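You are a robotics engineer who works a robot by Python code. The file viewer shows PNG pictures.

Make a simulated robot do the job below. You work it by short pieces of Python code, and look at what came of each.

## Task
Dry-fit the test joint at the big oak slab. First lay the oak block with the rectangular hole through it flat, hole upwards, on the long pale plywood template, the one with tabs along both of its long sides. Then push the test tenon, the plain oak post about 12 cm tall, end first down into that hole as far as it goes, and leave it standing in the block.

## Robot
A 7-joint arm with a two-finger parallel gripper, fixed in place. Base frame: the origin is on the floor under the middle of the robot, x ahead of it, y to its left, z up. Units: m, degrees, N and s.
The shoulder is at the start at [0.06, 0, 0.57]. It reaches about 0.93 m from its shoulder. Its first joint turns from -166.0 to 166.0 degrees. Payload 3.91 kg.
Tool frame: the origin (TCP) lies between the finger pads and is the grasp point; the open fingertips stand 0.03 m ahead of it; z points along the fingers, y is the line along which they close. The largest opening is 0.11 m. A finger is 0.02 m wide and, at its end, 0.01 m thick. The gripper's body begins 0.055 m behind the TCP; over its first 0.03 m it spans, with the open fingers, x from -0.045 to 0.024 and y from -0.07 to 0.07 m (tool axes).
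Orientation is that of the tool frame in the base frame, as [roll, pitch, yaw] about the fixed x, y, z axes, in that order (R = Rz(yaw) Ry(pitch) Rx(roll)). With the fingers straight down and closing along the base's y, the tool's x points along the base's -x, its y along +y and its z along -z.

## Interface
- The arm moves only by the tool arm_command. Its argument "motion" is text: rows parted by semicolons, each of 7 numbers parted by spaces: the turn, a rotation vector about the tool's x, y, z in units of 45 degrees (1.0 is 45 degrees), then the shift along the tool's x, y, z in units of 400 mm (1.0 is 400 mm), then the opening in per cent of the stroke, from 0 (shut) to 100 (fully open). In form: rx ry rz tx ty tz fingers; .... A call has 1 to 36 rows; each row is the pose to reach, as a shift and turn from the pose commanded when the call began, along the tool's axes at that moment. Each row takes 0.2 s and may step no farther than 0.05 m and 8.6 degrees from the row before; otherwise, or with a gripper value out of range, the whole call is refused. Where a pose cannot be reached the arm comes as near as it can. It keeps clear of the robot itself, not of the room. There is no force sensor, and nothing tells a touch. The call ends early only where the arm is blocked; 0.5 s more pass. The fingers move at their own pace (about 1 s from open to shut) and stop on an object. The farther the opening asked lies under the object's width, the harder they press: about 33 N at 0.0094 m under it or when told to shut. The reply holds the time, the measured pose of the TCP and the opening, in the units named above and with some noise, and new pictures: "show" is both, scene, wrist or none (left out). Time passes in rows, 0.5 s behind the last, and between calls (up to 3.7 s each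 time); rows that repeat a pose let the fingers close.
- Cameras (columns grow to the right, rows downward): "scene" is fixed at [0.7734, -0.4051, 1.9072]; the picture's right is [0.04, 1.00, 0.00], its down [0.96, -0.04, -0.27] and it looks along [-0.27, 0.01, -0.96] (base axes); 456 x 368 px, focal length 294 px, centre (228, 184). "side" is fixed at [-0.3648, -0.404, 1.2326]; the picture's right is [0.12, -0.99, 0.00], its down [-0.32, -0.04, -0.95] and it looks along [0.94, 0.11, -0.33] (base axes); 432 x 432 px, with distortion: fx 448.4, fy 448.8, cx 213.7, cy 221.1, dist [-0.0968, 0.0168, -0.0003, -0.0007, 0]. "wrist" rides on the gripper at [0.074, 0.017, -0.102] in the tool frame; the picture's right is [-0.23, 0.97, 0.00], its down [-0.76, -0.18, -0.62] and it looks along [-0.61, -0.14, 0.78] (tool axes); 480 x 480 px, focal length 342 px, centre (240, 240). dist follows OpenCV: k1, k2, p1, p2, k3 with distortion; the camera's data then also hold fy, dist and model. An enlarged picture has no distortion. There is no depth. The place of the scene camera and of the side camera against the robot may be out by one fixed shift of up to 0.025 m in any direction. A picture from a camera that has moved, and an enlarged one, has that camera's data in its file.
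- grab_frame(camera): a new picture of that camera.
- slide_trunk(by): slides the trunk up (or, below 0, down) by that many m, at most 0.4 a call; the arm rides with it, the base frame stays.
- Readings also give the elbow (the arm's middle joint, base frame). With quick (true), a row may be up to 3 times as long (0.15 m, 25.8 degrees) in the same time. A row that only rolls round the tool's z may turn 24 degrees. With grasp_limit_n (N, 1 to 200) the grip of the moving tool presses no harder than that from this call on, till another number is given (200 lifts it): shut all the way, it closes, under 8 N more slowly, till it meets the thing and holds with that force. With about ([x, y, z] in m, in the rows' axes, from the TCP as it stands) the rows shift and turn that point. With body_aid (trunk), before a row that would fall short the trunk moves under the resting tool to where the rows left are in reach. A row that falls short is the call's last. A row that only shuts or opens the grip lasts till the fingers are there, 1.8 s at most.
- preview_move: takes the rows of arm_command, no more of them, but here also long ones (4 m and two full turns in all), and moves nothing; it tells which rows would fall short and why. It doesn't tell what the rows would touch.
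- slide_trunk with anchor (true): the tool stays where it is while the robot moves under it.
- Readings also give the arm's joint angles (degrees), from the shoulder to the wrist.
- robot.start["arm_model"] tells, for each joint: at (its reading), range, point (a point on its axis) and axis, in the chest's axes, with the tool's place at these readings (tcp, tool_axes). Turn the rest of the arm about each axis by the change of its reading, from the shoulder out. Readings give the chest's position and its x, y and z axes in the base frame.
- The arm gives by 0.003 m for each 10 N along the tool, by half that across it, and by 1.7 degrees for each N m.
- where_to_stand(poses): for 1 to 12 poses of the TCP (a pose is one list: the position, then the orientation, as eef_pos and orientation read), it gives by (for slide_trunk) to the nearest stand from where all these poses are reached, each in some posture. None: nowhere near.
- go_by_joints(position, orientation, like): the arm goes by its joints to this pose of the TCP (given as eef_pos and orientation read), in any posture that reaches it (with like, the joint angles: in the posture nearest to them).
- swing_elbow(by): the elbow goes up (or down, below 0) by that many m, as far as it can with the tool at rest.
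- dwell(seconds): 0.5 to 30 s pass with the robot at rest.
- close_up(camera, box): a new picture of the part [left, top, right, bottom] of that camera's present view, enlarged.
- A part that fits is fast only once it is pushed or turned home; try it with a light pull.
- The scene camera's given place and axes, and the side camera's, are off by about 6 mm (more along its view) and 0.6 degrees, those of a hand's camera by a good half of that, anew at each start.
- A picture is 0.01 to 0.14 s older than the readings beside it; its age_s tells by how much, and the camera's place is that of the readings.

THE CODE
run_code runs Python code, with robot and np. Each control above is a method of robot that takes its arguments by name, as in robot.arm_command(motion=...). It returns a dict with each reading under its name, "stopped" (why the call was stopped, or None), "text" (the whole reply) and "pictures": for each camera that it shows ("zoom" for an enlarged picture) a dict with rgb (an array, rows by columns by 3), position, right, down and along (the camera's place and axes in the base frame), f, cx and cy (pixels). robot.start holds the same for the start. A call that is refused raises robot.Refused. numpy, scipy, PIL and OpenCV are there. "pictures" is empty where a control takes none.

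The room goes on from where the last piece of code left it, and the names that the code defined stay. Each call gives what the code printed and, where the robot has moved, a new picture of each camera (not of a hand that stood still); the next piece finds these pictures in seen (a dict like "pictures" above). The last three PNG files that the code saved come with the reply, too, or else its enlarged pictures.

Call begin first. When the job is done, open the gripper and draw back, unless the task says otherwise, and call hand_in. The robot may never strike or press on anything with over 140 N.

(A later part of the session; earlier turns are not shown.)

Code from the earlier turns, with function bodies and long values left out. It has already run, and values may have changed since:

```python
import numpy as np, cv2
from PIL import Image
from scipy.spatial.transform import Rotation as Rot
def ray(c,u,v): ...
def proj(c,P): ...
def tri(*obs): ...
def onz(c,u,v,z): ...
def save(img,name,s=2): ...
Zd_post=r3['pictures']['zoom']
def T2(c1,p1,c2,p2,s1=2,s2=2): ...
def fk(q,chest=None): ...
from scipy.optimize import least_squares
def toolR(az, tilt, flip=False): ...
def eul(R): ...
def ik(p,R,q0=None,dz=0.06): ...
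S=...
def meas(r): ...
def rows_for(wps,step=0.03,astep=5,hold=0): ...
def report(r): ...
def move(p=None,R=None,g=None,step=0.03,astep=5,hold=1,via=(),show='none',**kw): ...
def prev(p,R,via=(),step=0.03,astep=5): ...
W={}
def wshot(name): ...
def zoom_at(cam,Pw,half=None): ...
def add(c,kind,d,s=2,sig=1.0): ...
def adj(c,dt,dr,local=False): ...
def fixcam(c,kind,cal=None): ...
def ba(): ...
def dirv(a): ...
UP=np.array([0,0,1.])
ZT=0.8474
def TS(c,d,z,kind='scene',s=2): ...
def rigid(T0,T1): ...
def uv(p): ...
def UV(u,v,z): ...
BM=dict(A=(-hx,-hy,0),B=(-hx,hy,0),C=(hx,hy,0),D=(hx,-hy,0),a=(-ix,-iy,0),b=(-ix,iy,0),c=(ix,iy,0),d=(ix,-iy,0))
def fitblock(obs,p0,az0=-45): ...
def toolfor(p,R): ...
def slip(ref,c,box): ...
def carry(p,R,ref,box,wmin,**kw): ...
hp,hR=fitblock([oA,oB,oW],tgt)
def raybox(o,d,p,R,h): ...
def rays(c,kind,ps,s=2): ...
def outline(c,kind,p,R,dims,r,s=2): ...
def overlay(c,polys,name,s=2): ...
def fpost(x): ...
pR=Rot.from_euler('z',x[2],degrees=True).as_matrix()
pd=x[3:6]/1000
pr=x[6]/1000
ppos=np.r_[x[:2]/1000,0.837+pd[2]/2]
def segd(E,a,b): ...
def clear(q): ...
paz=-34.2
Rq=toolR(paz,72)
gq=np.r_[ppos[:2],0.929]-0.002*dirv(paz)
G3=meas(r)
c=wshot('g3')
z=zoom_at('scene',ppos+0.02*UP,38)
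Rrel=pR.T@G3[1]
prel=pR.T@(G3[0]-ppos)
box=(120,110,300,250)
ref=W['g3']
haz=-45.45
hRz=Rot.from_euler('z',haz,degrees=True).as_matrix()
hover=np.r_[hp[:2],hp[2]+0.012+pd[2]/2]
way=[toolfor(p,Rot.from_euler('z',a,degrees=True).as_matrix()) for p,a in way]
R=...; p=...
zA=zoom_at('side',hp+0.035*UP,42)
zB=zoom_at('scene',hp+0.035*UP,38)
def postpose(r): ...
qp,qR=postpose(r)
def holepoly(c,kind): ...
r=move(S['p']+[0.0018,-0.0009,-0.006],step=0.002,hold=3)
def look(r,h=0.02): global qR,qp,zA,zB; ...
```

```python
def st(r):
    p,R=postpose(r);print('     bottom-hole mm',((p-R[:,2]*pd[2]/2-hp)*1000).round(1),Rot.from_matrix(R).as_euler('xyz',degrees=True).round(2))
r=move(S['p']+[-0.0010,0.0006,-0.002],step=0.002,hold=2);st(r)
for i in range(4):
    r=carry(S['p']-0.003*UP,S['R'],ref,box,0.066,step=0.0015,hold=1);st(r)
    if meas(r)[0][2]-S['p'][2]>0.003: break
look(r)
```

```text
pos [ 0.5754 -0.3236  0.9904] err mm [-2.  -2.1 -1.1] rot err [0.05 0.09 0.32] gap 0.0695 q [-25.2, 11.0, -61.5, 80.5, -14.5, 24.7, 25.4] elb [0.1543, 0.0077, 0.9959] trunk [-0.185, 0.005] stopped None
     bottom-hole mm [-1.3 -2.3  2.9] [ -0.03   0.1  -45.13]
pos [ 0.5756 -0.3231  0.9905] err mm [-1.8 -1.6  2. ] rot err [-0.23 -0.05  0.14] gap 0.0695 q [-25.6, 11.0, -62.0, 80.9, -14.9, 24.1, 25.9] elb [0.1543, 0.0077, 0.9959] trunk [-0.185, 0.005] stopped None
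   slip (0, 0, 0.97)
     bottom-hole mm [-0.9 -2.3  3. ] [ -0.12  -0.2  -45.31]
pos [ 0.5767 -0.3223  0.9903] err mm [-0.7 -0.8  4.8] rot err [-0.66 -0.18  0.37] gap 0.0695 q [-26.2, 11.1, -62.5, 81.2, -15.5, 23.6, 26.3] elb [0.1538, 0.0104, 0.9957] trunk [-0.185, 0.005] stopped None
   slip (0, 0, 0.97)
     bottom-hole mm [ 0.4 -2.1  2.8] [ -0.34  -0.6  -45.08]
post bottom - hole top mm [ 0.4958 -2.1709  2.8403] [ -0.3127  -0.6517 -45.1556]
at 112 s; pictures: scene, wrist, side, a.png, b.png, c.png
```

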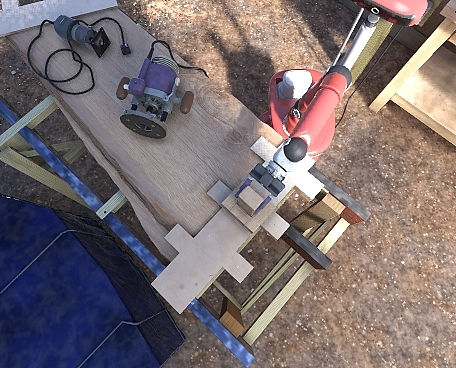

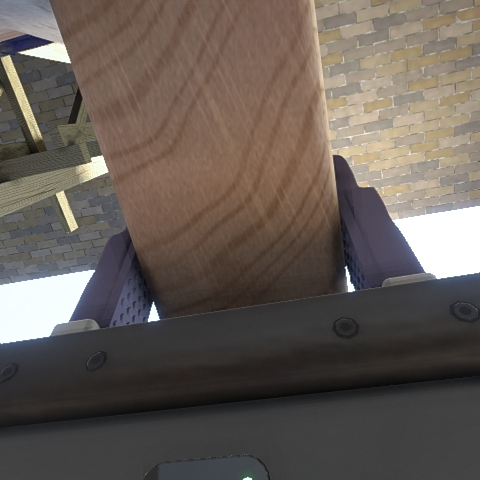

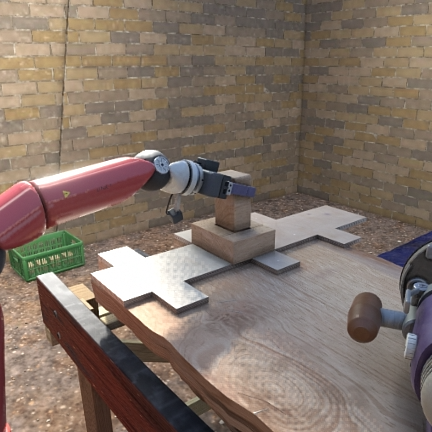

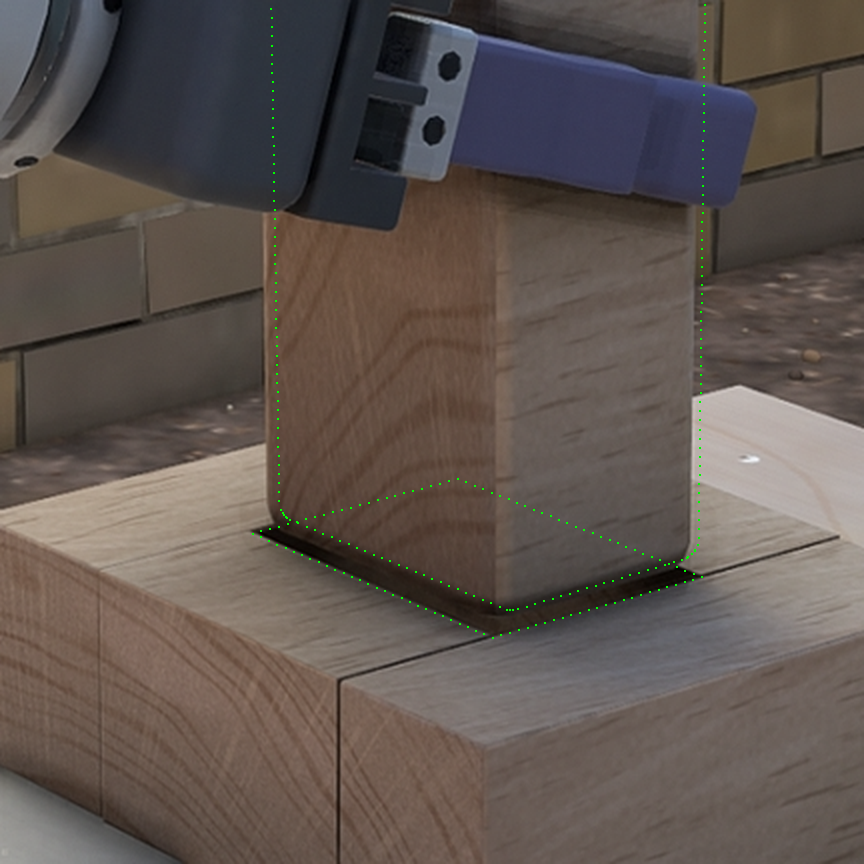

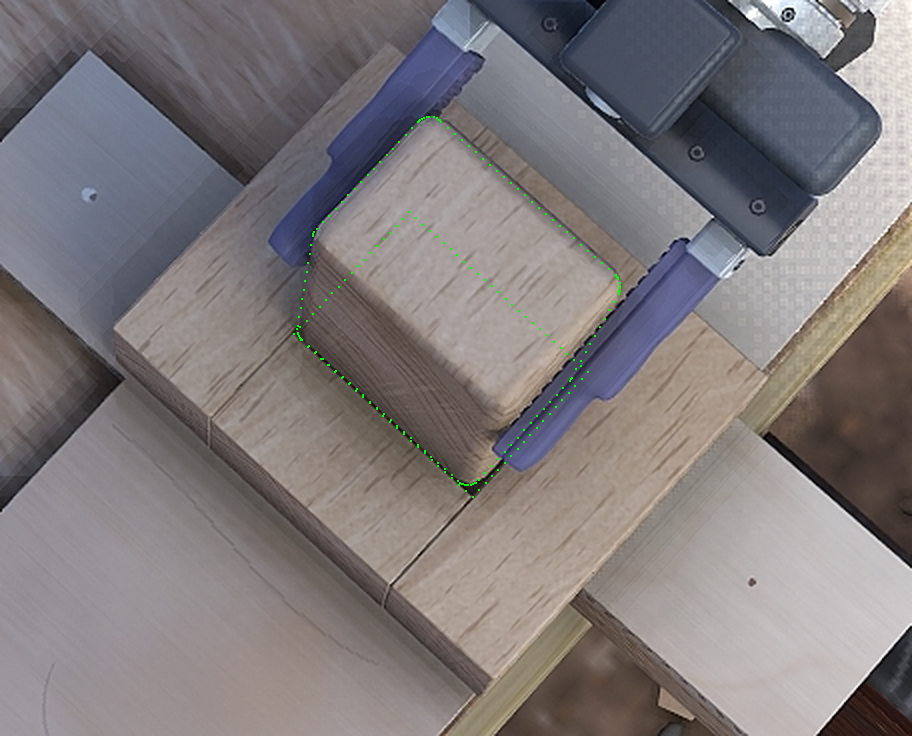

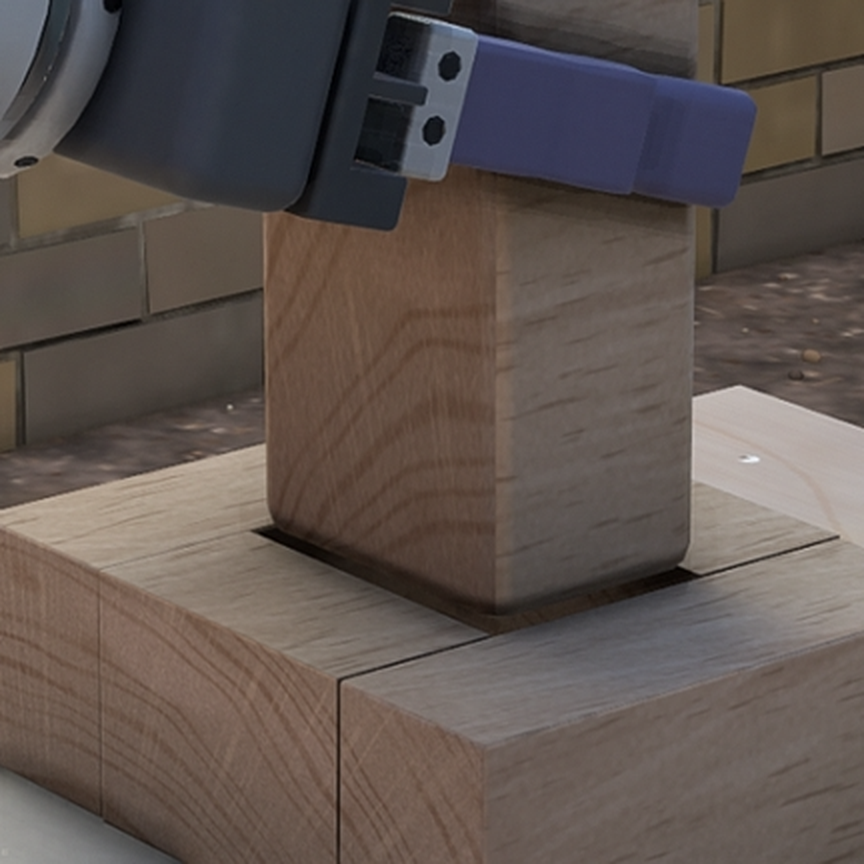

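```python
r=move(S['p']+0.0035*UP,step=0.002,hold=2);st(r)
def avgzoom(cam,Pw,half,n=4):
    zs=[zoom_at(cam,Pw,half) for i in range(n)];z=dict(zs[0]);z['rgb']=np.mean([a['rgb'] for a in zs],0).astype(np.uint8);return z
zA=avgzoom('side',hp+0.02*UP,36);zB=avgzoom('scene',hp+0.035*UP,38)
def crop(z,box,s,name,gam=0.6):
    x0,y0,x1,y1=box;a=(255*(z['rgb'][y0:y1,x0:x1]/255.)**gam).astype(np.uint8)
    Image.fromarray(a).resize(((x1-x0)*s,(y1-y0)*s),Image.BICUBIC).save(name)
crop(zA,(110,210,370,340),4,'a.png');crop(zB,(130,45,330,265),5,'b.png')
crop(Zd_post,(110,280,320,390),5,'c.png')
```

```text
pos [ 0.5766 -0.3226  0.9903] err mm [-0.8 -1.1  1.3] rot err [-0.39 -0.17  0.44] gap 0.0695 q [-26.0, 10.9, -62.2, 81.1, -15.3, 23.9, 26.1] elb [0.1544, 0.0105, 0.9928] trunk [-0.185, 0.005] stopped None
     bottom-hole mm [ 0.3 -2.   2.8] [ -0.15  -0.4  -45.01]
at 113 s; pictures: scene, wrist, side, a.png, b.png, c.png
```

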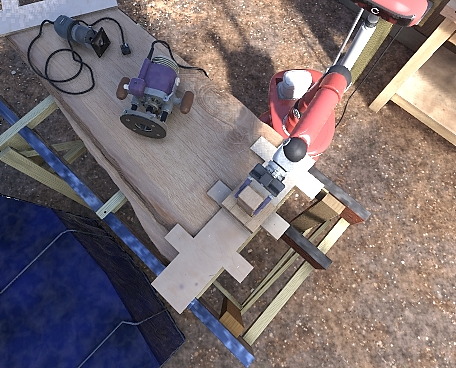

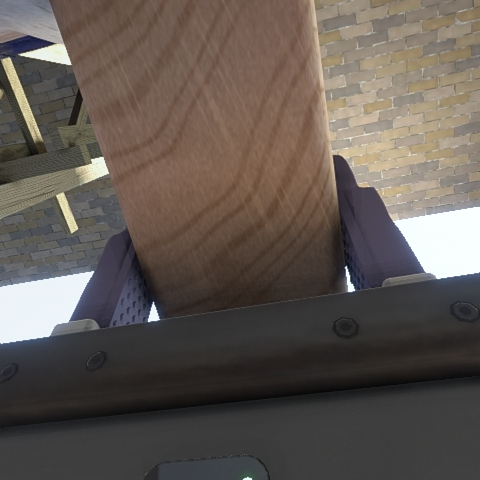

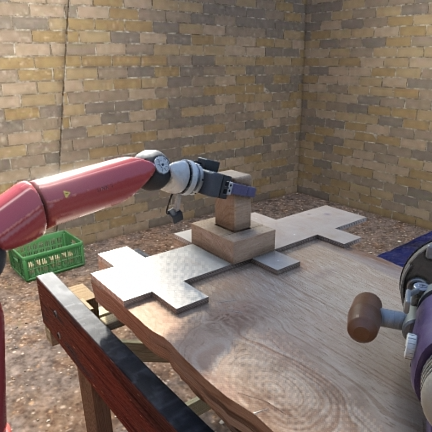

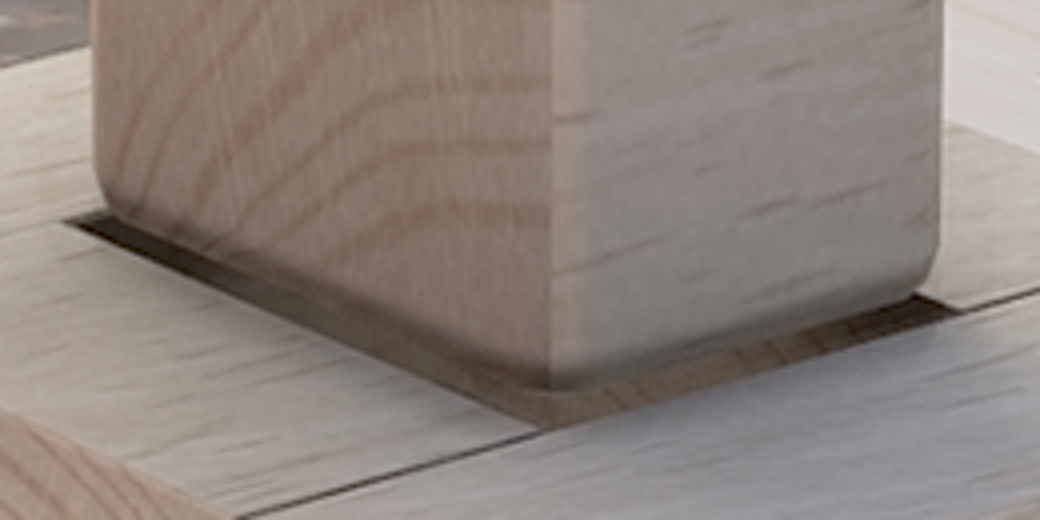

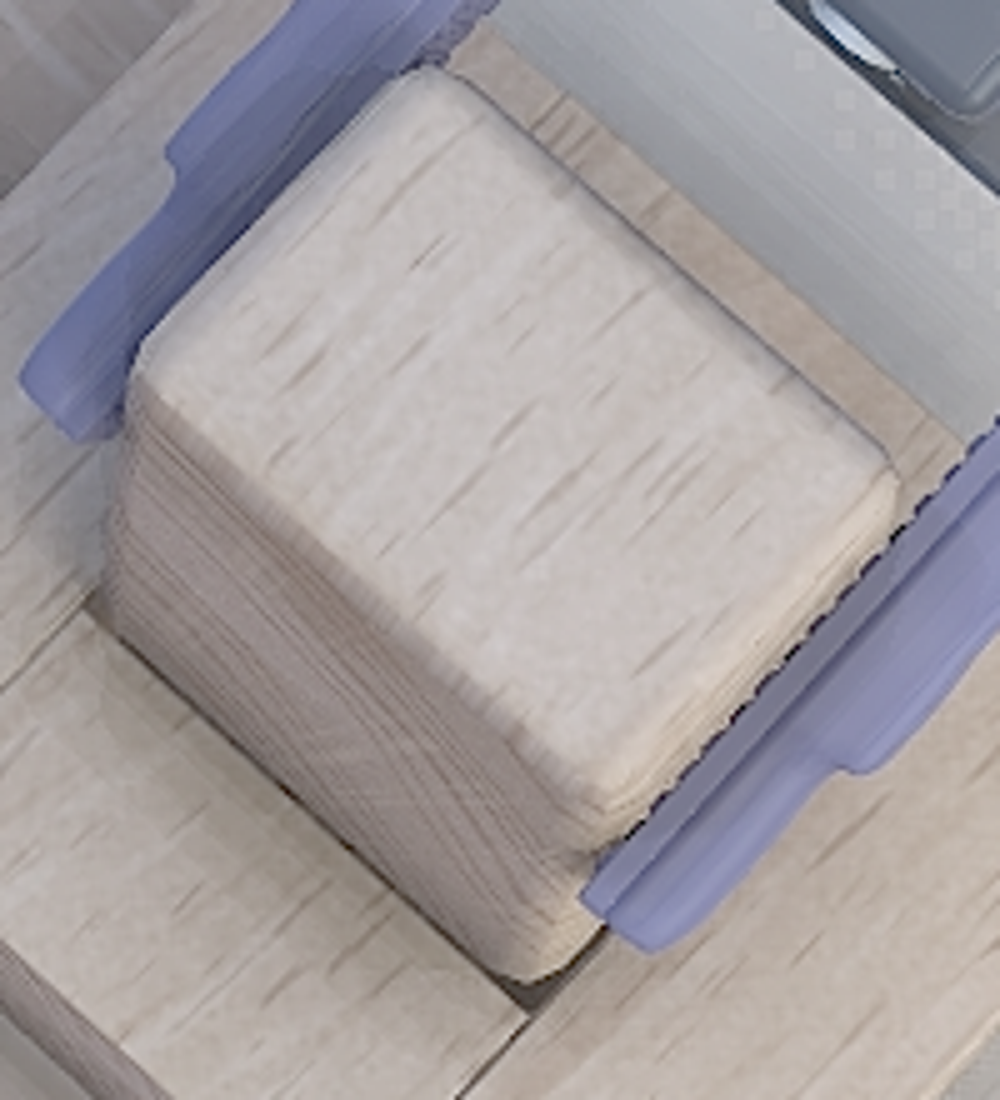

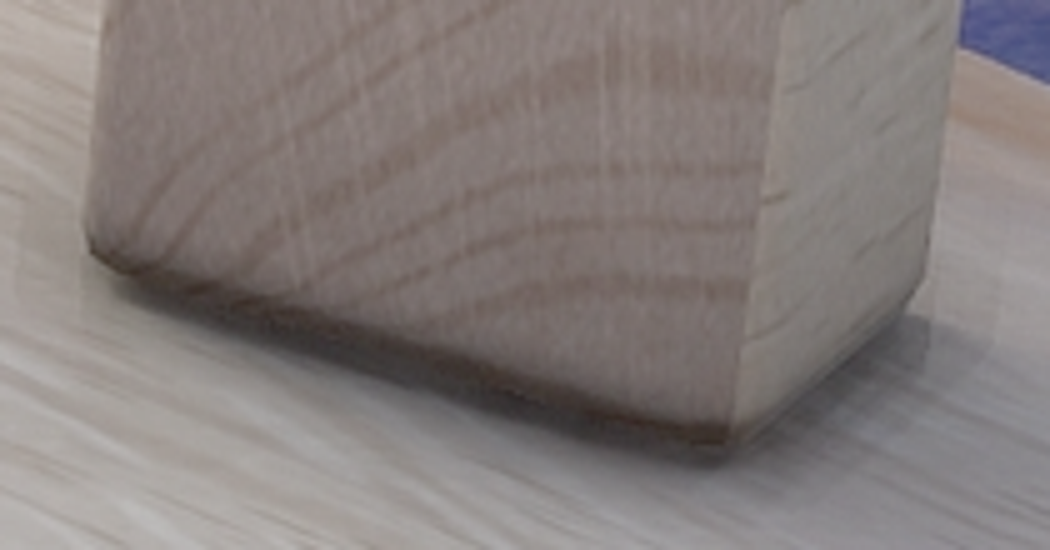

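```python
cA=lambda L:[(110+u/4,210+v/4) for u,v in L];cB=lambda L:[(130+u/5,45+v/5) for u,v in L]
RA=rays(zA,'side',cA([(90,20),(92,100),(94,160),(943,20),(942,120),(941,220),(102,200),(560,392),(650,371),(780,335),(900,299),(932,280)]),1)+rays(zA,'side',[(264,225),(694,215),(697,40)],2)
RB=rays(zB,'scene',cB([(140,652),(300,798),(480,955),(125,430),(112,520),(530,984),(580,952),(480,95),(670,265),(865,435),(160,325),(270,212),(380,100),(899,490)]),1)
zh=hp[2]
hA={k:onz(fixcam(zA,'side'),*q,zh) for k,q in zip('bad',cA([(62,222),(545,431),(966,312)]))}
hB={k:onz(fixcam(zB,'scene'),*q,zh) for k,q in zip('dc',cB([(83,603),(530,1016)]))}
for k,v in list(hA.items())+list(hB.items()):print(k,(hR.T@(v-hp)*1000).round(2))
def f(x):
    R=hRz@Rot.from_euler('xyz',x[3:6],degrees=True).as_matrix();dims=x[6:9]/1000;rr=x[9]/1000
    p=hp+hRz@x[:3]/1000+R[:,2]*dims[2]/2
    out=[(raybox(o,d,p,R,dims/2-rr)-rr)*1000/.2 for o,d in RA+RB]
    return np.r_[out,(x[6]-49)/1,(x[7]-69)/.4,(x[8]-119)/2,(x[9]-5)/2]
s=least_squares(f,[0.1,0.1,0.1,0.1,0.1,0.1,49,69,119,5],diff_step=1e-2,loss='soft_l1');print(s.x.round(2),(s.fun*.2).round(2))
print(np.sqrt(np.diag(np.linalg.inv(s.jac.T@s.jac))).round(2))
```

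```text
b [-24.41  36.23   0.04]
a [-24.4  -34.24   0.07]
d [ 25.63 -34.53  -0.05]
d [ 24.52 -35.57  -0.04]
c [24.97 34.81 -0.07]
[  0.14  -0.11   1.36   0.61  -0.64   0.08  49.61  69.18 112.34   5.21] [ 0.19  0.05 -0.1  -0.16 -0.05  0.07  0.31 -0.63 -0.21  0.04  0.03  0.35
  0.13 -0.58 -0.74  0.37  0.45 -0.06 -0.04  0.26 -0.1  -0.01  0.02 -0.2
 -0.08  0.36  0.19 -0.06 -0.1   0.12  0.09 -0.67  0.02]
[0.17 0.17 0.25 0.29 0.45 0.27 0.42 0.33 2.77 0.53]
at 113 s; pictures: none, as the robot has not moved
```

```python
p_,R_=postpose(r);hk=p_-R_[:,2]*pd[2]/2;print(hk-hp)
cor=np.array([-0.0246,-0.0346,-pd[2]/2])
bias=np.array([0.0012,0.0010,0.0007])
def ins(du,dv,dz,tu,tv,yaw=0,**kw):
    # corner a offset (mm) from its nominal place at the rim; tu: lean to -u, tv: lean to -v
    R=hRz@Rot.from_euler('xyz',[tv,-tu,yaw],degrees=True).as_matrix()
    cpos=hk+hRz@(np.array([du,dv,dz])/1000+[cor[0],cor[1],0])
    p,Rt=toolfor(cpos-R@cor,R)
    r=carry(p+bias,Rt,ref,box,0.066,**{**dict(step=0.0015,astep=1,hold=1),**kw})
    p2,R2=postpose(r);print('     corner uvz',((hRz.T@(p2+R2@cor-hk)-[cor[0],cor[1],0])*1000).round(1),'asked',(du,dv,dz),'tilt',Rot.from_matrix(hRz.T@R2).as_euler('xyz',degrees=True).round(2))
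    return r
r=ins(0,0,4,0,0)
r=ins(2.5,2.5,3,4,3)
r=ins(2.5,2.5,-1,4,3)
r=ins(2.5,2.5,-3.5,4,3)
zA=zoom_at('side',hp+0.02*UP,36);save(zA['rgb'],'a.png')
```

```text
[ 0.0003 -0.002   0.0028]
pos [ 0.5776 -0.3232  0.9956] err mm [-0.5 -1.   0.6] rot err [0.03 0.12 0.23] gap 0.0695 q [-24.2, 11.1, -60.8, 79.6, -13.7, 25.3, 24.6] elb [0.1554, 0.0057, 0.9919] trunk [-0.185, 0.005] stopped None
   slip (0, 0, 0.97)
     corner uvz [0.5 0.3 5.4] asked (0, 0, 4) tilt [-0.06  0.1   0.23]
pos [ 0.5723 -0.3218  0.9965] err mm [-1.4 -0.8 -0.5] rot err [ 0.08  0.23 -0.05] gap 0.0695 q [-31.1, 10.0, -67.1, 83.5, -19.1, 19.4, 32.3] elb [0.145, 0.0076, 0.9957] trunk [-0.185, 0.005] stopped None
   slip (0, 0, 0.97)
     corner uvz [1.9 2.3 3.3] asked (2.5, 2.5, 3) tilt [ 2.89 -3.78 -0.04]
pos [ 0.5735 -0.3225  0.994 ] err mm [-0.2 -1.5  1. ] rot err [ 0.13  0.33 -0.04] gap 0.0695 q [-31.9, 9.9, -67.9, 84.3, -19.8, 18.9, 33.0] elb [0.1463, 0.0122, 0.9969] trunk [-0.185, 0.005] stopped None
   slip (0, 0, 0.97)
     corner uvz [3.  2.6 0.9] asked (2.5, 2.5, -1) tilt [ 2.86 -3.68 -0.03]
pos [ 0.5726 -0.321   0.9901] err mm [-1.1 -0.  -0.4] rot err [ 0.13  0.33 -0.04] gap 0.0695 q [-32.2, 10.0, -68.2, 84.7, -20.0, 18.5, 33.4] elb [0.1457, 0.0137, 0.9996] trunk [-0.185, 0.005] stopped None
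   slip (0, 0, 0.97)
     corner uvz [ 1.3  3.  -3. ] asked (2.5, 2.5, -3.5) tilt [ 2.86 -3.68 -0.03]
at 118 s; pictures: scene, wrist, side, a.png
```

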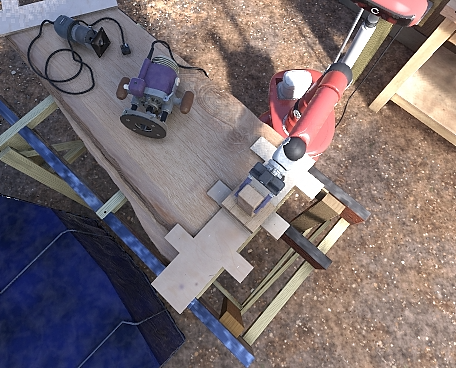

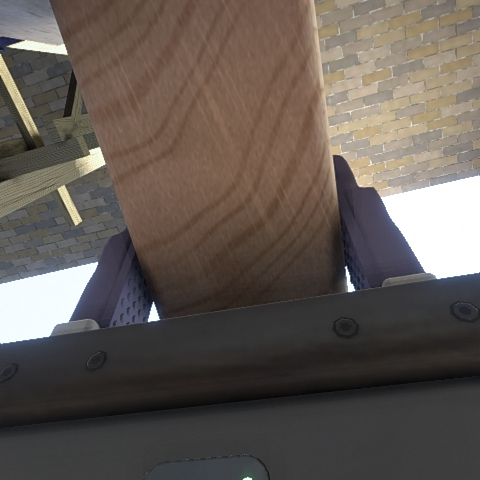

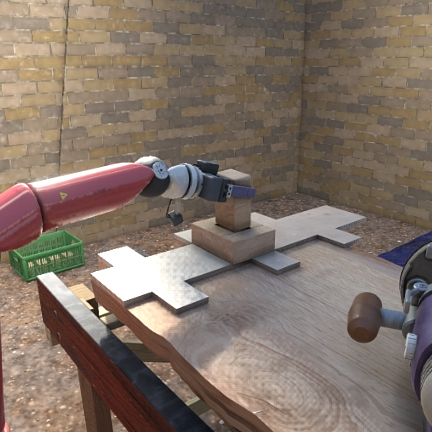

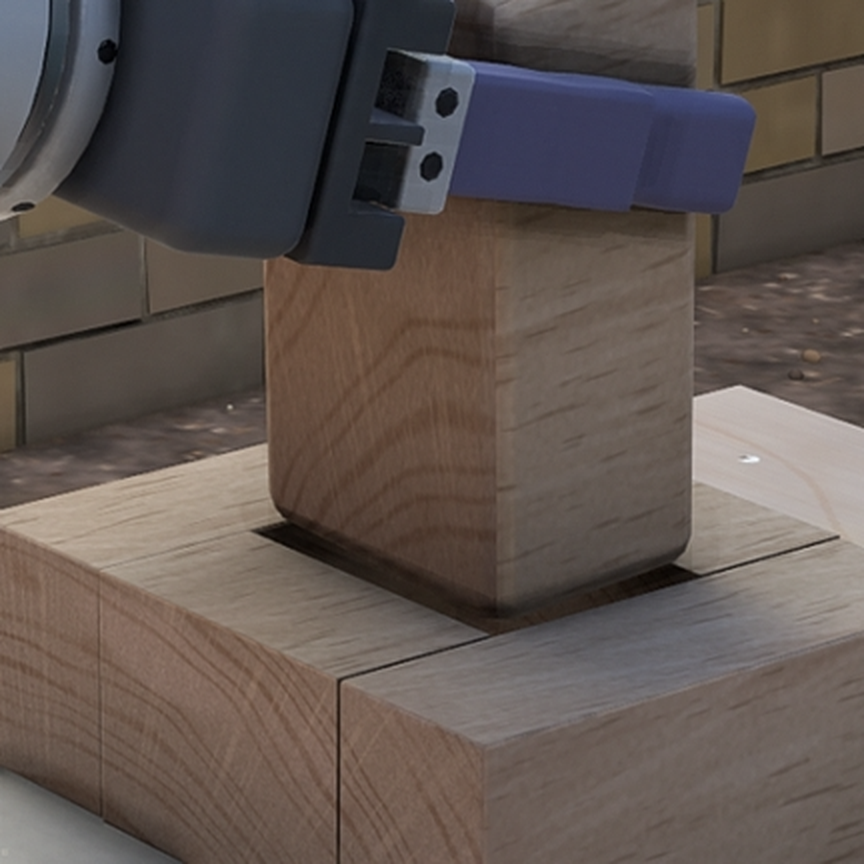

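```python
r=ins(0,0,-3.5,4,3)
r=ins(-3,-3,-3.5,4,3)
r=ins(-3.5,-3.5,-6,4,3)
zA=zoom_at('side',hp+0.02*UP,36);save(zA['rgb'],'a.png')
r=ins(-3.5,-3.5,-8.5,3,2.2)
zA=zoom_at('side',hp+0.02*UP,36);save(zA['rgb'],'b.png')
zB=zoom_at('scene',hp+0.035*UP,38);overlay(zB,[holepoly(zB,'scene')],'c.png')
```

```text
pos [ 0.5687 -0.3218  0.9895] err mm [-1.4 -0.9 -1. ] rot err [0.06 0.25 0.05] gap 0.0695 q [-34.4, 9.3, -70.0, 85.5, -21.6, 18.3, 34.5] elb [0.1399, 0.0115, 1.0] trunk [-0.185, 0.005] stopped None
   slip (0, 0, 0.97)
     corner uvz [-0.6 -0.3 -3.7] asked (0, 0, -3.5) tilt [ 2.86 -3.78  0.06]
pos [ 0.5644 -0.3217  0.9904] err mm [-1.5 -0.8 -0.1] rot err [ 0.2   0.04 -0.08] gap 0.0695 q [-35.8, 8.6, -71.3, 86.0, -22.6, 18.2, 35.2] elb [0.1361, 0.0113, 0.9997] trunk [-0.185, 0.005] stopped None
   slip (0, 0, 0.97)
     corner uvz [-3.7 -2.9 -2.9] asked (-3, -3, -3.5) tilt [ 3.12 -3.83 -0.09]
pos [ 0.5648 -0.3229  0.9897] err mm [-0.4 -2.   1.7] rot err [-0.02  0.01  0.23] gap 0.0695 q [-36.4, 8.6, -71.9, 86.5, -23.2, 17.7, 35.6] elb [0.1361, 0.0113, 0.9997] trunk [-0.185, 0.005] stopped None
   slip (0, 0, 0.97)
     corner uvz [-2.1 -3.7 -3.6] asked (-3.5, -3.5, -6) tilt [ 2.98 -4.    0.24]
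pos [ 0.5672 -0.3203  0.9842] err mm [-0.1  0.9 -0.6] rot err [-0.03  0.11  0.02] gap 0.0695 q [-34.1, 9.0, -69.6, 86.0, -21.7, 18.8, 33.7] elb [0.1421, 0.0099, 0.9975] trunk [-0.185, 0.005] stopped None
   slip (0, 0, 0.96)
     corner uvz [-4.1 -1.5 -8.3] asked (-3.5, -3.5, -8.5) tilt [ 2.1  -2.94  0.03]
at 121 s; pictures: scene, wrist, side, a.png, b.png, c.png
```

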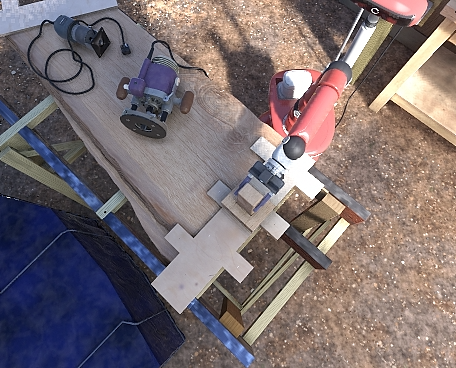

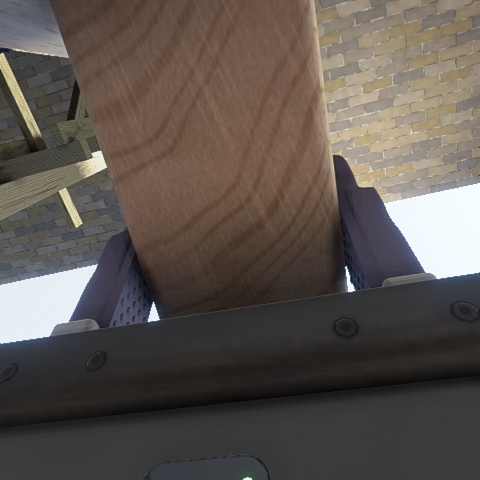

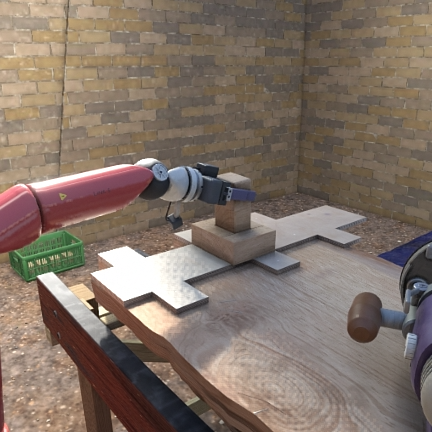

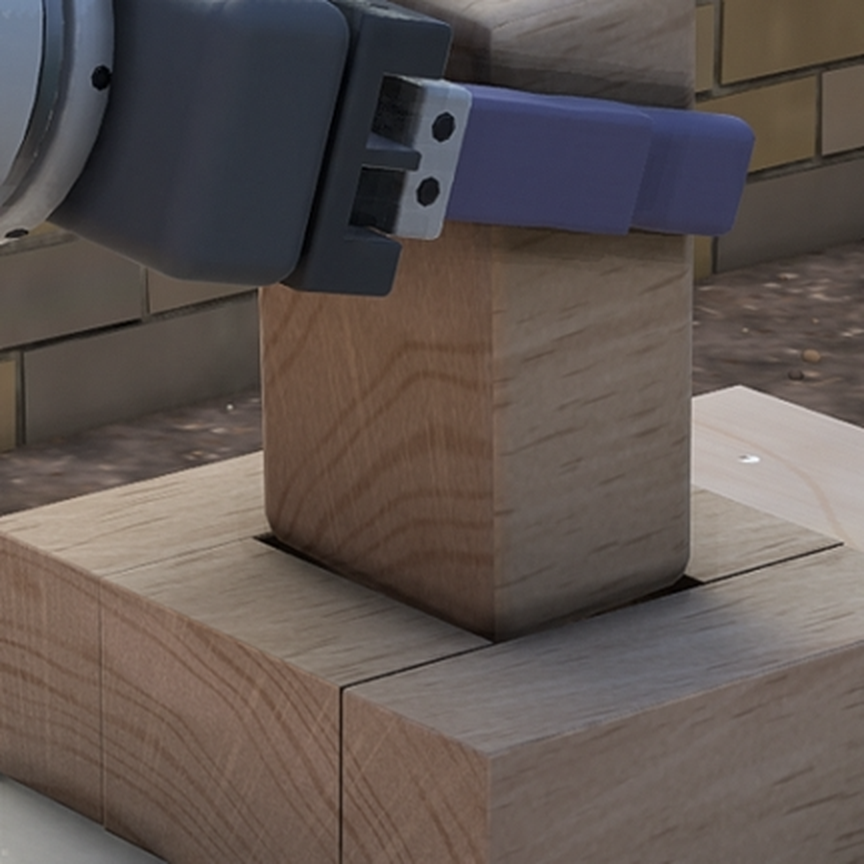

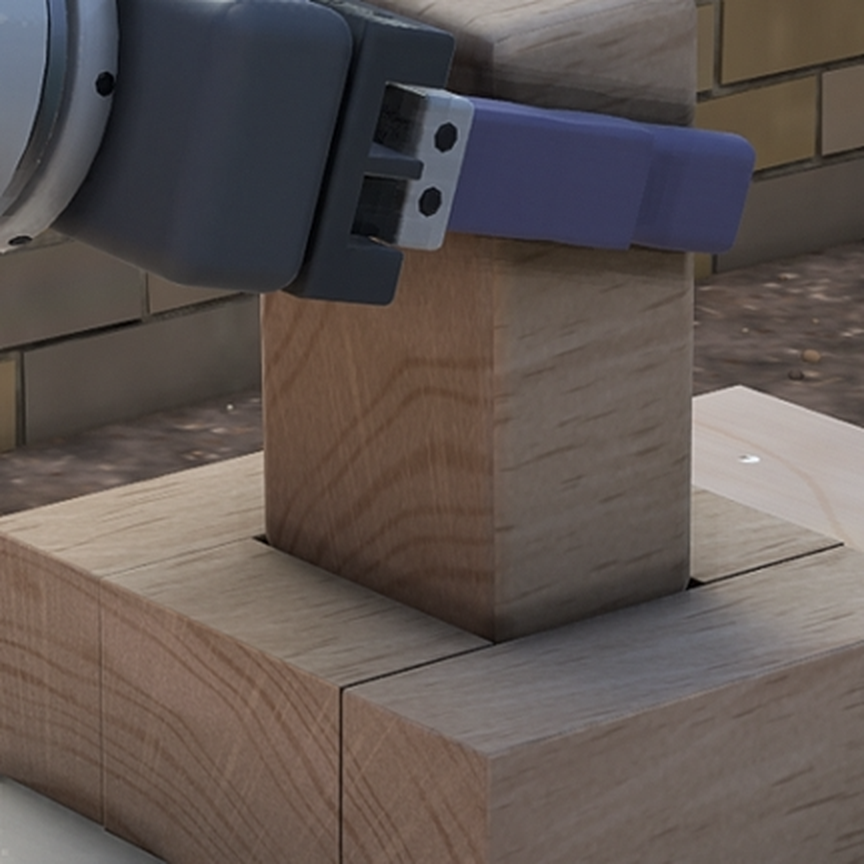

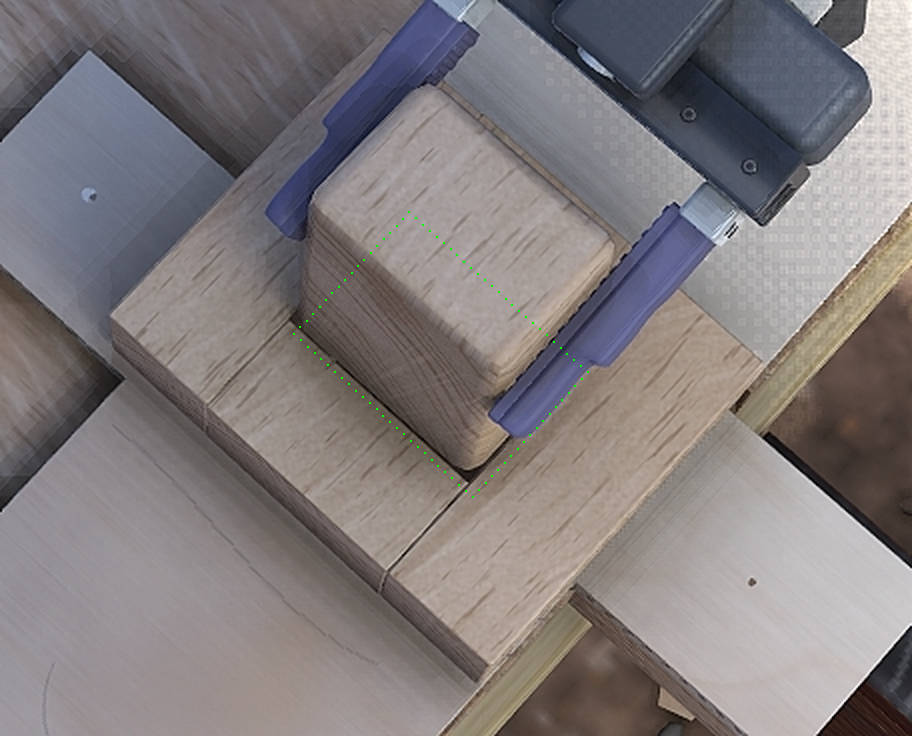

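```python
for a in [(-3,-3,-11,2,1.5),(-2.5,-3,-14,1,0.7),(-2,-2.5,-18,0,0),(-1.5,-2,-24,0,0),(-1,-1.5,-31,0,0),(-1,-1,-38,0,0),(-1,-1,-44,0,0)]:
    r=ins(*a,step=0.002)
    if meas(r)[0][2]-S['p'][2]>0.004: print('binds');break
zA=zoom_at('side',hp+0.01*UP,50);save(zA['rgb'],'b.png')
```

```text
pos [ 0.5683 -0.3225  0.9828] err mm [-1.6 -0.9  1.2] rot err [-0.2   0.29  0.2 ] gap 0.0695 q [-32.4, 9.5, -68.0, 85.5, -20.7, 19.7, 32.2] elb [0.1463, 0.0093, 0.9969] trunk [-0.185, 0.005] stopped None
   slip (0, 0, 0.96)
     corner uvz [-3.3 -3.9 -8.9] asked (-3, -3, -11) tilt [ 1.15 -1.94  0.21]
pos [ 0.5709 -0.3229  0.9782] err mm [-1.4 -0.7  0.4] rot err [-0.11 -0.2   0.19] gap 0.0695 q [-30.8, 9.9, -66.4, 85.1, -19.5, 20.6, 30.8] elb [0.1443, 0.0119, 0.9953] trunk [-0.185, 0.005] stopped None
   slip (0, 0, 0.95)
     corner uvz [ -2.4  -2.9 -13. ] asked (-2.5, -3, -14) tilt [ 0.76 -1.22  0.19]
pos [ 0.5731 -0.324   0.9735] err mm [-1.8 -1.5  0.5] rot err [-0.2   0.34  0.08] gap 0.0695 q [-28.3, 10.6, -64.2, 84.3, -17.8, 21.8, 28.5] elb [0.1508, 0.0098, 0.9979] trunk [-0.185, 0.005] stopped None
   slip (0, 0, 0.89)
     corner uvz [ -2.2  -3.9 -16.6] asked (-2, -2.5, -18) tilt [-0.38  0.1   0.08]
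pos [ 0.5745 -0.3234  0.968 ] err mm [-1.1 -0.9  1. ] rot err [-0.2   0.34  0.18] gap 0.0695 q [-28.9, 10.8, -64.8, 85.3, -18.3, 20.8, 29.3] elb [0.1531, 0.0117, 0.9944] trunk [-0.185, 0.005] stopped None
   slip (0, 1, 0.84)
     corner uvz [ -1.6  -2.5 -22.1] asked (-1.5, -2, -24) tilt [-0.38  0.1   0.18]
pos [ 0.5743 -0.3237  0.9604] err mm [-2.  -1.2  0.4] rot err [-0.2   0.34  0.18] gap 0.0695 q [-29.5, 11.0, -65.5, 86.4, -18.8, 19.8, 30.2] elb [0.1505, 0.0119, 0.995] trunk [-0.185, 0.005] stopped None
   slip (15, 15, 0.78)
Traceback (most recent call last):
  File "code43", line 3, in <module>
    r=ins(*a,step=0.002)
  File "code41", line 10, in ins
    r=carry(p+bias,Rt,ref,box,0.066,**{**dict(step=0.0015,astep=1,hold=1),**kw})
  File "code27", line 9, in carry
    assert r['finger_gap']>wmin and abs(s[0])<4 and abs(s[1])<4,'slipped'
           ^^^^^^^^^^^^^^^^^^^^^^^^^^^^^^^^^^^^^^^^^^^^^^^^^^^^
AssertionError: slipped
at 126 s; pictures: scene, wrist, side
```

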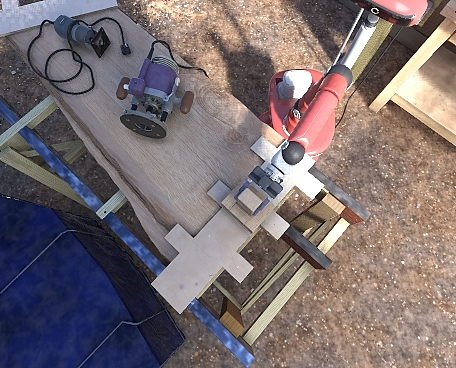

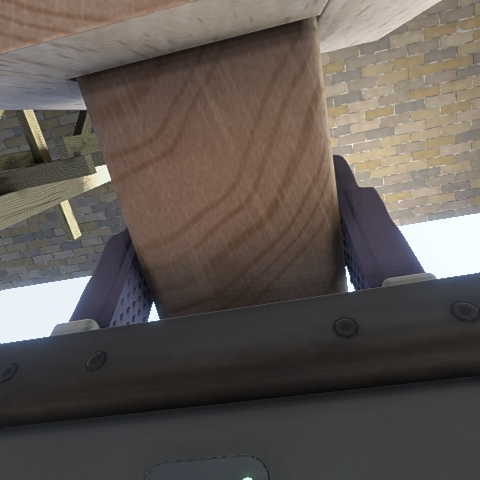

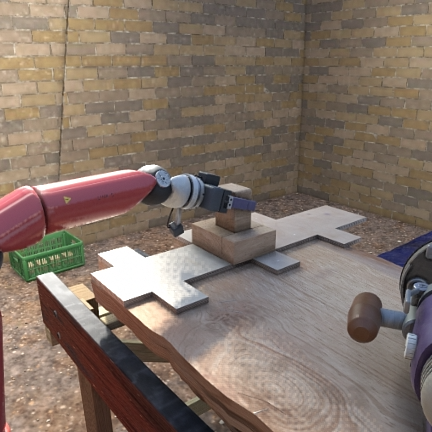

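```python
def slip(ref,c,box):
    x0,y0,x1,y1=box
    def g(a):
        a=np.log(cv2.cvtColor(a,cv2.COLOR_RGB2GRAY).astype(np.float32)+5);return cv2.GaussianBlur(a,(0,0),1.2)-cv2.GaussianBlur(a,(0,0),5)
    a,b=g(ref['rgb']),g(c['rgb']);m=15
    res=cv2.matchTemplate(b[y0-m:y1+m,x0-m:x1+m],a[y0:y1,x0:x1],cv2.TM_CCOEFF_NORMED);_,mx,_,loc=cv2.minMaxLoc(res)
    return loc[0]-m,loc[1]-m,round(mx,2)
box=(160,190,310,270);print(slip(ref,seen['wrist'],box))
for dz in (-38,-44,-48,-51,-54,-57):
    r=ins(-0.5,-0.5,dz,0,0,step=0.002)
    if meas(r)[0][2]-S['p'][2]>0.0045: print('stopped by contact');break
zA=zoom_at('side',hp+0.01*UP,56);save(zA['rgb'],'b.png')
```

```text
(0, 0, 0.98)
pos [ 0.5761 -0.3234  0.9523] err mm [-1.3 -1.2 -0.7] rot err [-0.18  0.18  0.26] gap 0.0695 q [-30.4, 11.3, -66.5, 87.8, -19.5, 18.5, 31.3] elb [0.1528, 0.0132, 0.9936] trunk [-0.185, 0.005] stopped None
   slip (0, 0, 0.98)
     corner uvz [ -0.3  -1.2 -37.9] asked (-0.5, -0.5, -38) tilt [-0.25 -0.    0.26]
pos [ 0.5769 -0.3239  0.9474] err mm [-0.5 -1.7  0.4] rot err [-0.31  0.17  0.17] gap 0.0695 q [-30.8, 11.7, -67.0, 88.6, -19.7, 17.6, 31.9] elb [0.1556, 0.0158, 0.9943] trunk [-0.185, 0.005] stopped None
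   slip (0, 0, 0.97)
     corner uvz [  0.8  -1.1 -42.8] asked (-0.5, -0.5, -44) tilt [-0.34 -0.1   0.17]
pos [ 0.5765 -0.3224  0.9422] err mm [-0.9 -0.2 -0.8] rot err [-0.18  0.18  0.26] gap 0.0695 q [-31.4, 11.8, -67.7, 89.5, -20.1, 16.8, 32.5] elb [0.1528, 0.0161, 0.9939] trunk [-0.185, 0.005] stopped None
   slip (0, 0, 0.97)
     corner uvz [ -0.7  -0.2 -48. ] asked (-0.5, -0.5, -48) tilt [-0.25 -0.    0.26]
pos [ 0.576  -0.3225  0.9405] err mm [-1.4 -0.3  0.5] rot err [-0.16  0.02  0.14] gap 0.0695 q [-31.9, 11.8, -68.2, 89.9, -20.3, 16.3, 32.9] elb [0.1554, 0.0175, 0.9927] trunk [-0.185, 0.005] stopped None
   slip (0, 0, 0.97)
     corner uvz [ -0.9  -0.4 -49.8] asked (-0.5, -0.5, -51) tilt [-0.13 -0.1   0.14]
pos [ 0.5758 -0.3224  0.9405] err mm [-1.6 -0.2  3.5] rot err [-0.19 -0.1   0.13] gap 0.0695 q [-31.9, 11.9, -68.3, 90.0, -20.3, 16.1, 33.0] elb [0.1563, 0.0189, 0.9932] trunk [-0.185, 0.005] stopped None
   slip (0, 0, 0.96)
     corner uvz [ -0.9  -0.4 -49.9] asked (-0.5, -0.5, -54) tilt [-0.06 -0.2   0.13]
pos [ 0.5756 -0.3222  0.9405] err mm [-1.8 -0.   6.5] rot err [-0.4  -0.31  0.13] gap 0.0695 q [-32.0, 12.0, -68.5, 90.1, -20.4, 15.9, 33.2] elb [0.1563, 0.0189, 0.9932] trunk [-0.185, 0.005] stopped None
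   slip (0, 0, 0.96)
     corner uvz [ -0.8  -0.4 -50. ] asked (-0.5, -0.5, -57) tilt [-0.06 -0.5   0.13]
stopped by contact
at 131 s; pictures: scene, wrist, side, b.png
```

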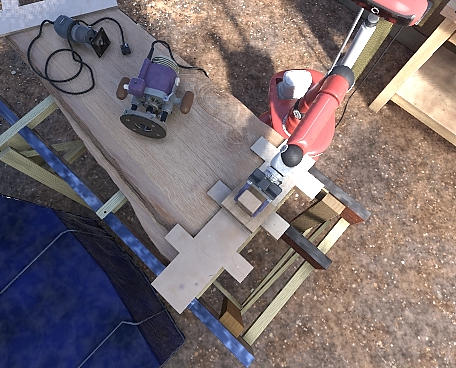

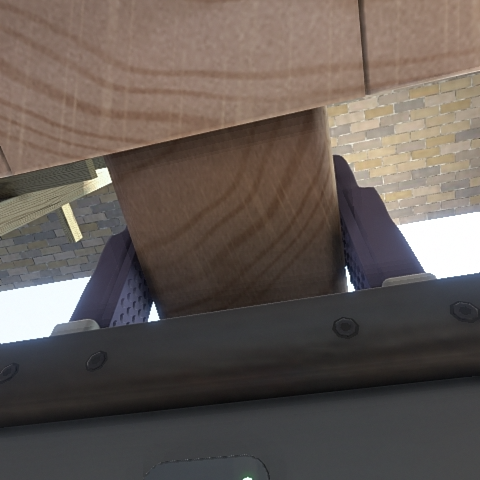

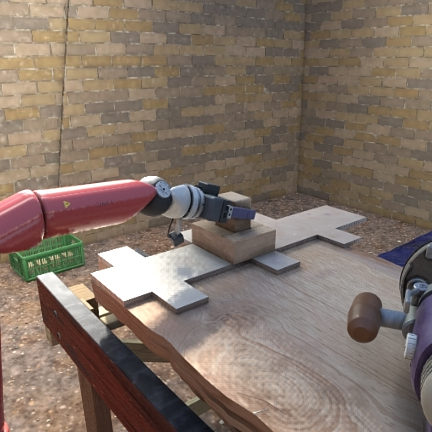

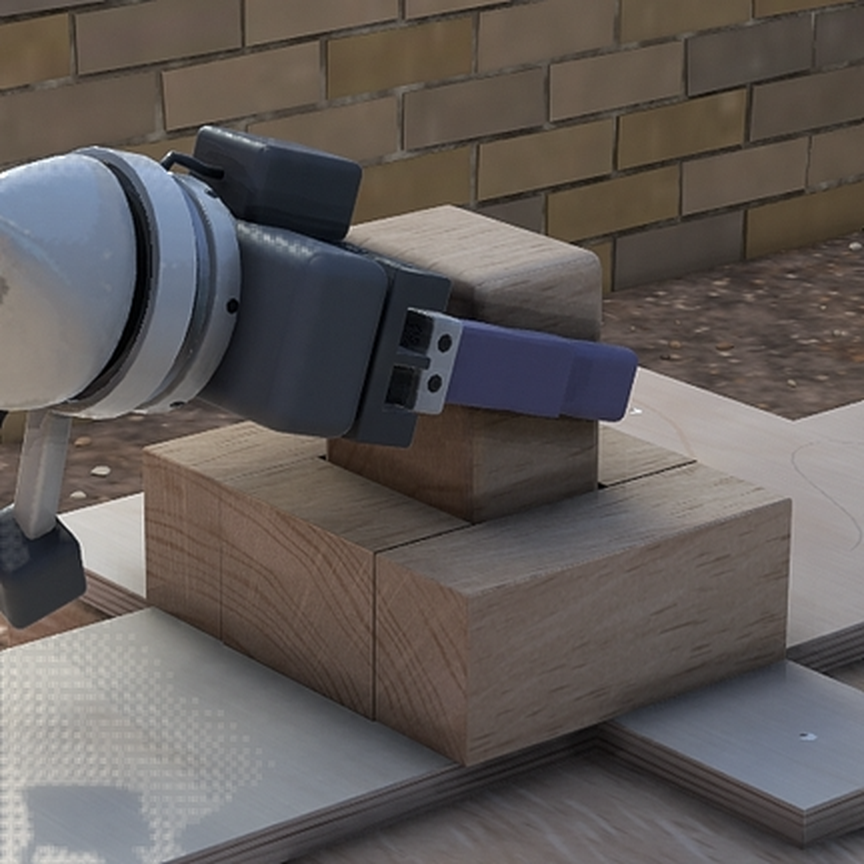

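```python
r=move(S['p']+0.0055*UP,step=0.002,hold=1)
r=move(g=100,hold=5)
r=move(S['p']-0.085*S['R'][:,2]+0.01*UP,step=0.012,hold=0)
prev(UV(-0.17,0.0,1.03),toolR(-45,55))
r=move(UV(-0.17,0.0,1.03),toolR(-45,55),step=0.02,hold=2)
robot.dwell(seconds=2)
zA=zoom_at('side',hp+0.01*UP,52);zB=zoom_at('scene',hp+0.02*UP,42)
fp=np.r_[hp[:2],ZT+pd[2]/2]
overlay(zA,[outline(zA,'side',fp,hRz,pd,pr)],'a.png');overlay(zB,[outline(zB,'scene',fp,hRz,pd,pr)],'b.png')
Zs4=robot.close_up(camera='scene',box=[130,135,360,335])['pictures']['zoom'];save(Zs4['rgb'],'c.png')
```

```text
pos [ 0.5759 -0.3225  0.9404] err mm [-1.5 -0.3  0.9] rot err [-0.12 -0.03  0.13] gap 0.0695 q [-31.8, 11.8, -68.2, 89.9, -20.3, 16.3, 33.0] elb [0.1563, 0.0189, 0.9932] trunk [-0.185, 0.005] stopped None
pos [ 0.578  -0.3241  0.9396] err mm [ 0.6 -1.9  0.1] rot err [-0.21 -0.07  0.23] gap 0.1098 q [-32.0, 11.8, -68.4, 90.0, -20.4, 16.3, 33.1] elb [0.1563, 0.0189, 0.9932] trunk [-0.185, 0.005] stopped None
pos [ 0.5189 -0.2633  0.9756] err mm [-2.1  1.1 -0.6] rot err [-0.21 -0.07  0.23] gap 0.1098 q [-90.1, 12.8, -123.5, 96.7, -20.2, 21.8, 32.5] elb [0.0943, 0.0631, 1.0002] trunk [-0.185, 0.005] stopped None
4 every row is in reach
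pos [ 0.4577 -0.2047  1.0307] err mm [-0.7 -1.2  0.7] rot err [0.02 0.26 0.05] gap 0.1098 q [-100.9, 15.8, -137.0, 81.8, -0.2, 55.7, 13.2] elb [0.069, 0.0763, 0.9958] trunk [-0.185, 0.005] stopped None
at 141 s; pictures: scene, wrist, side, a.png, b.png, c.png
```

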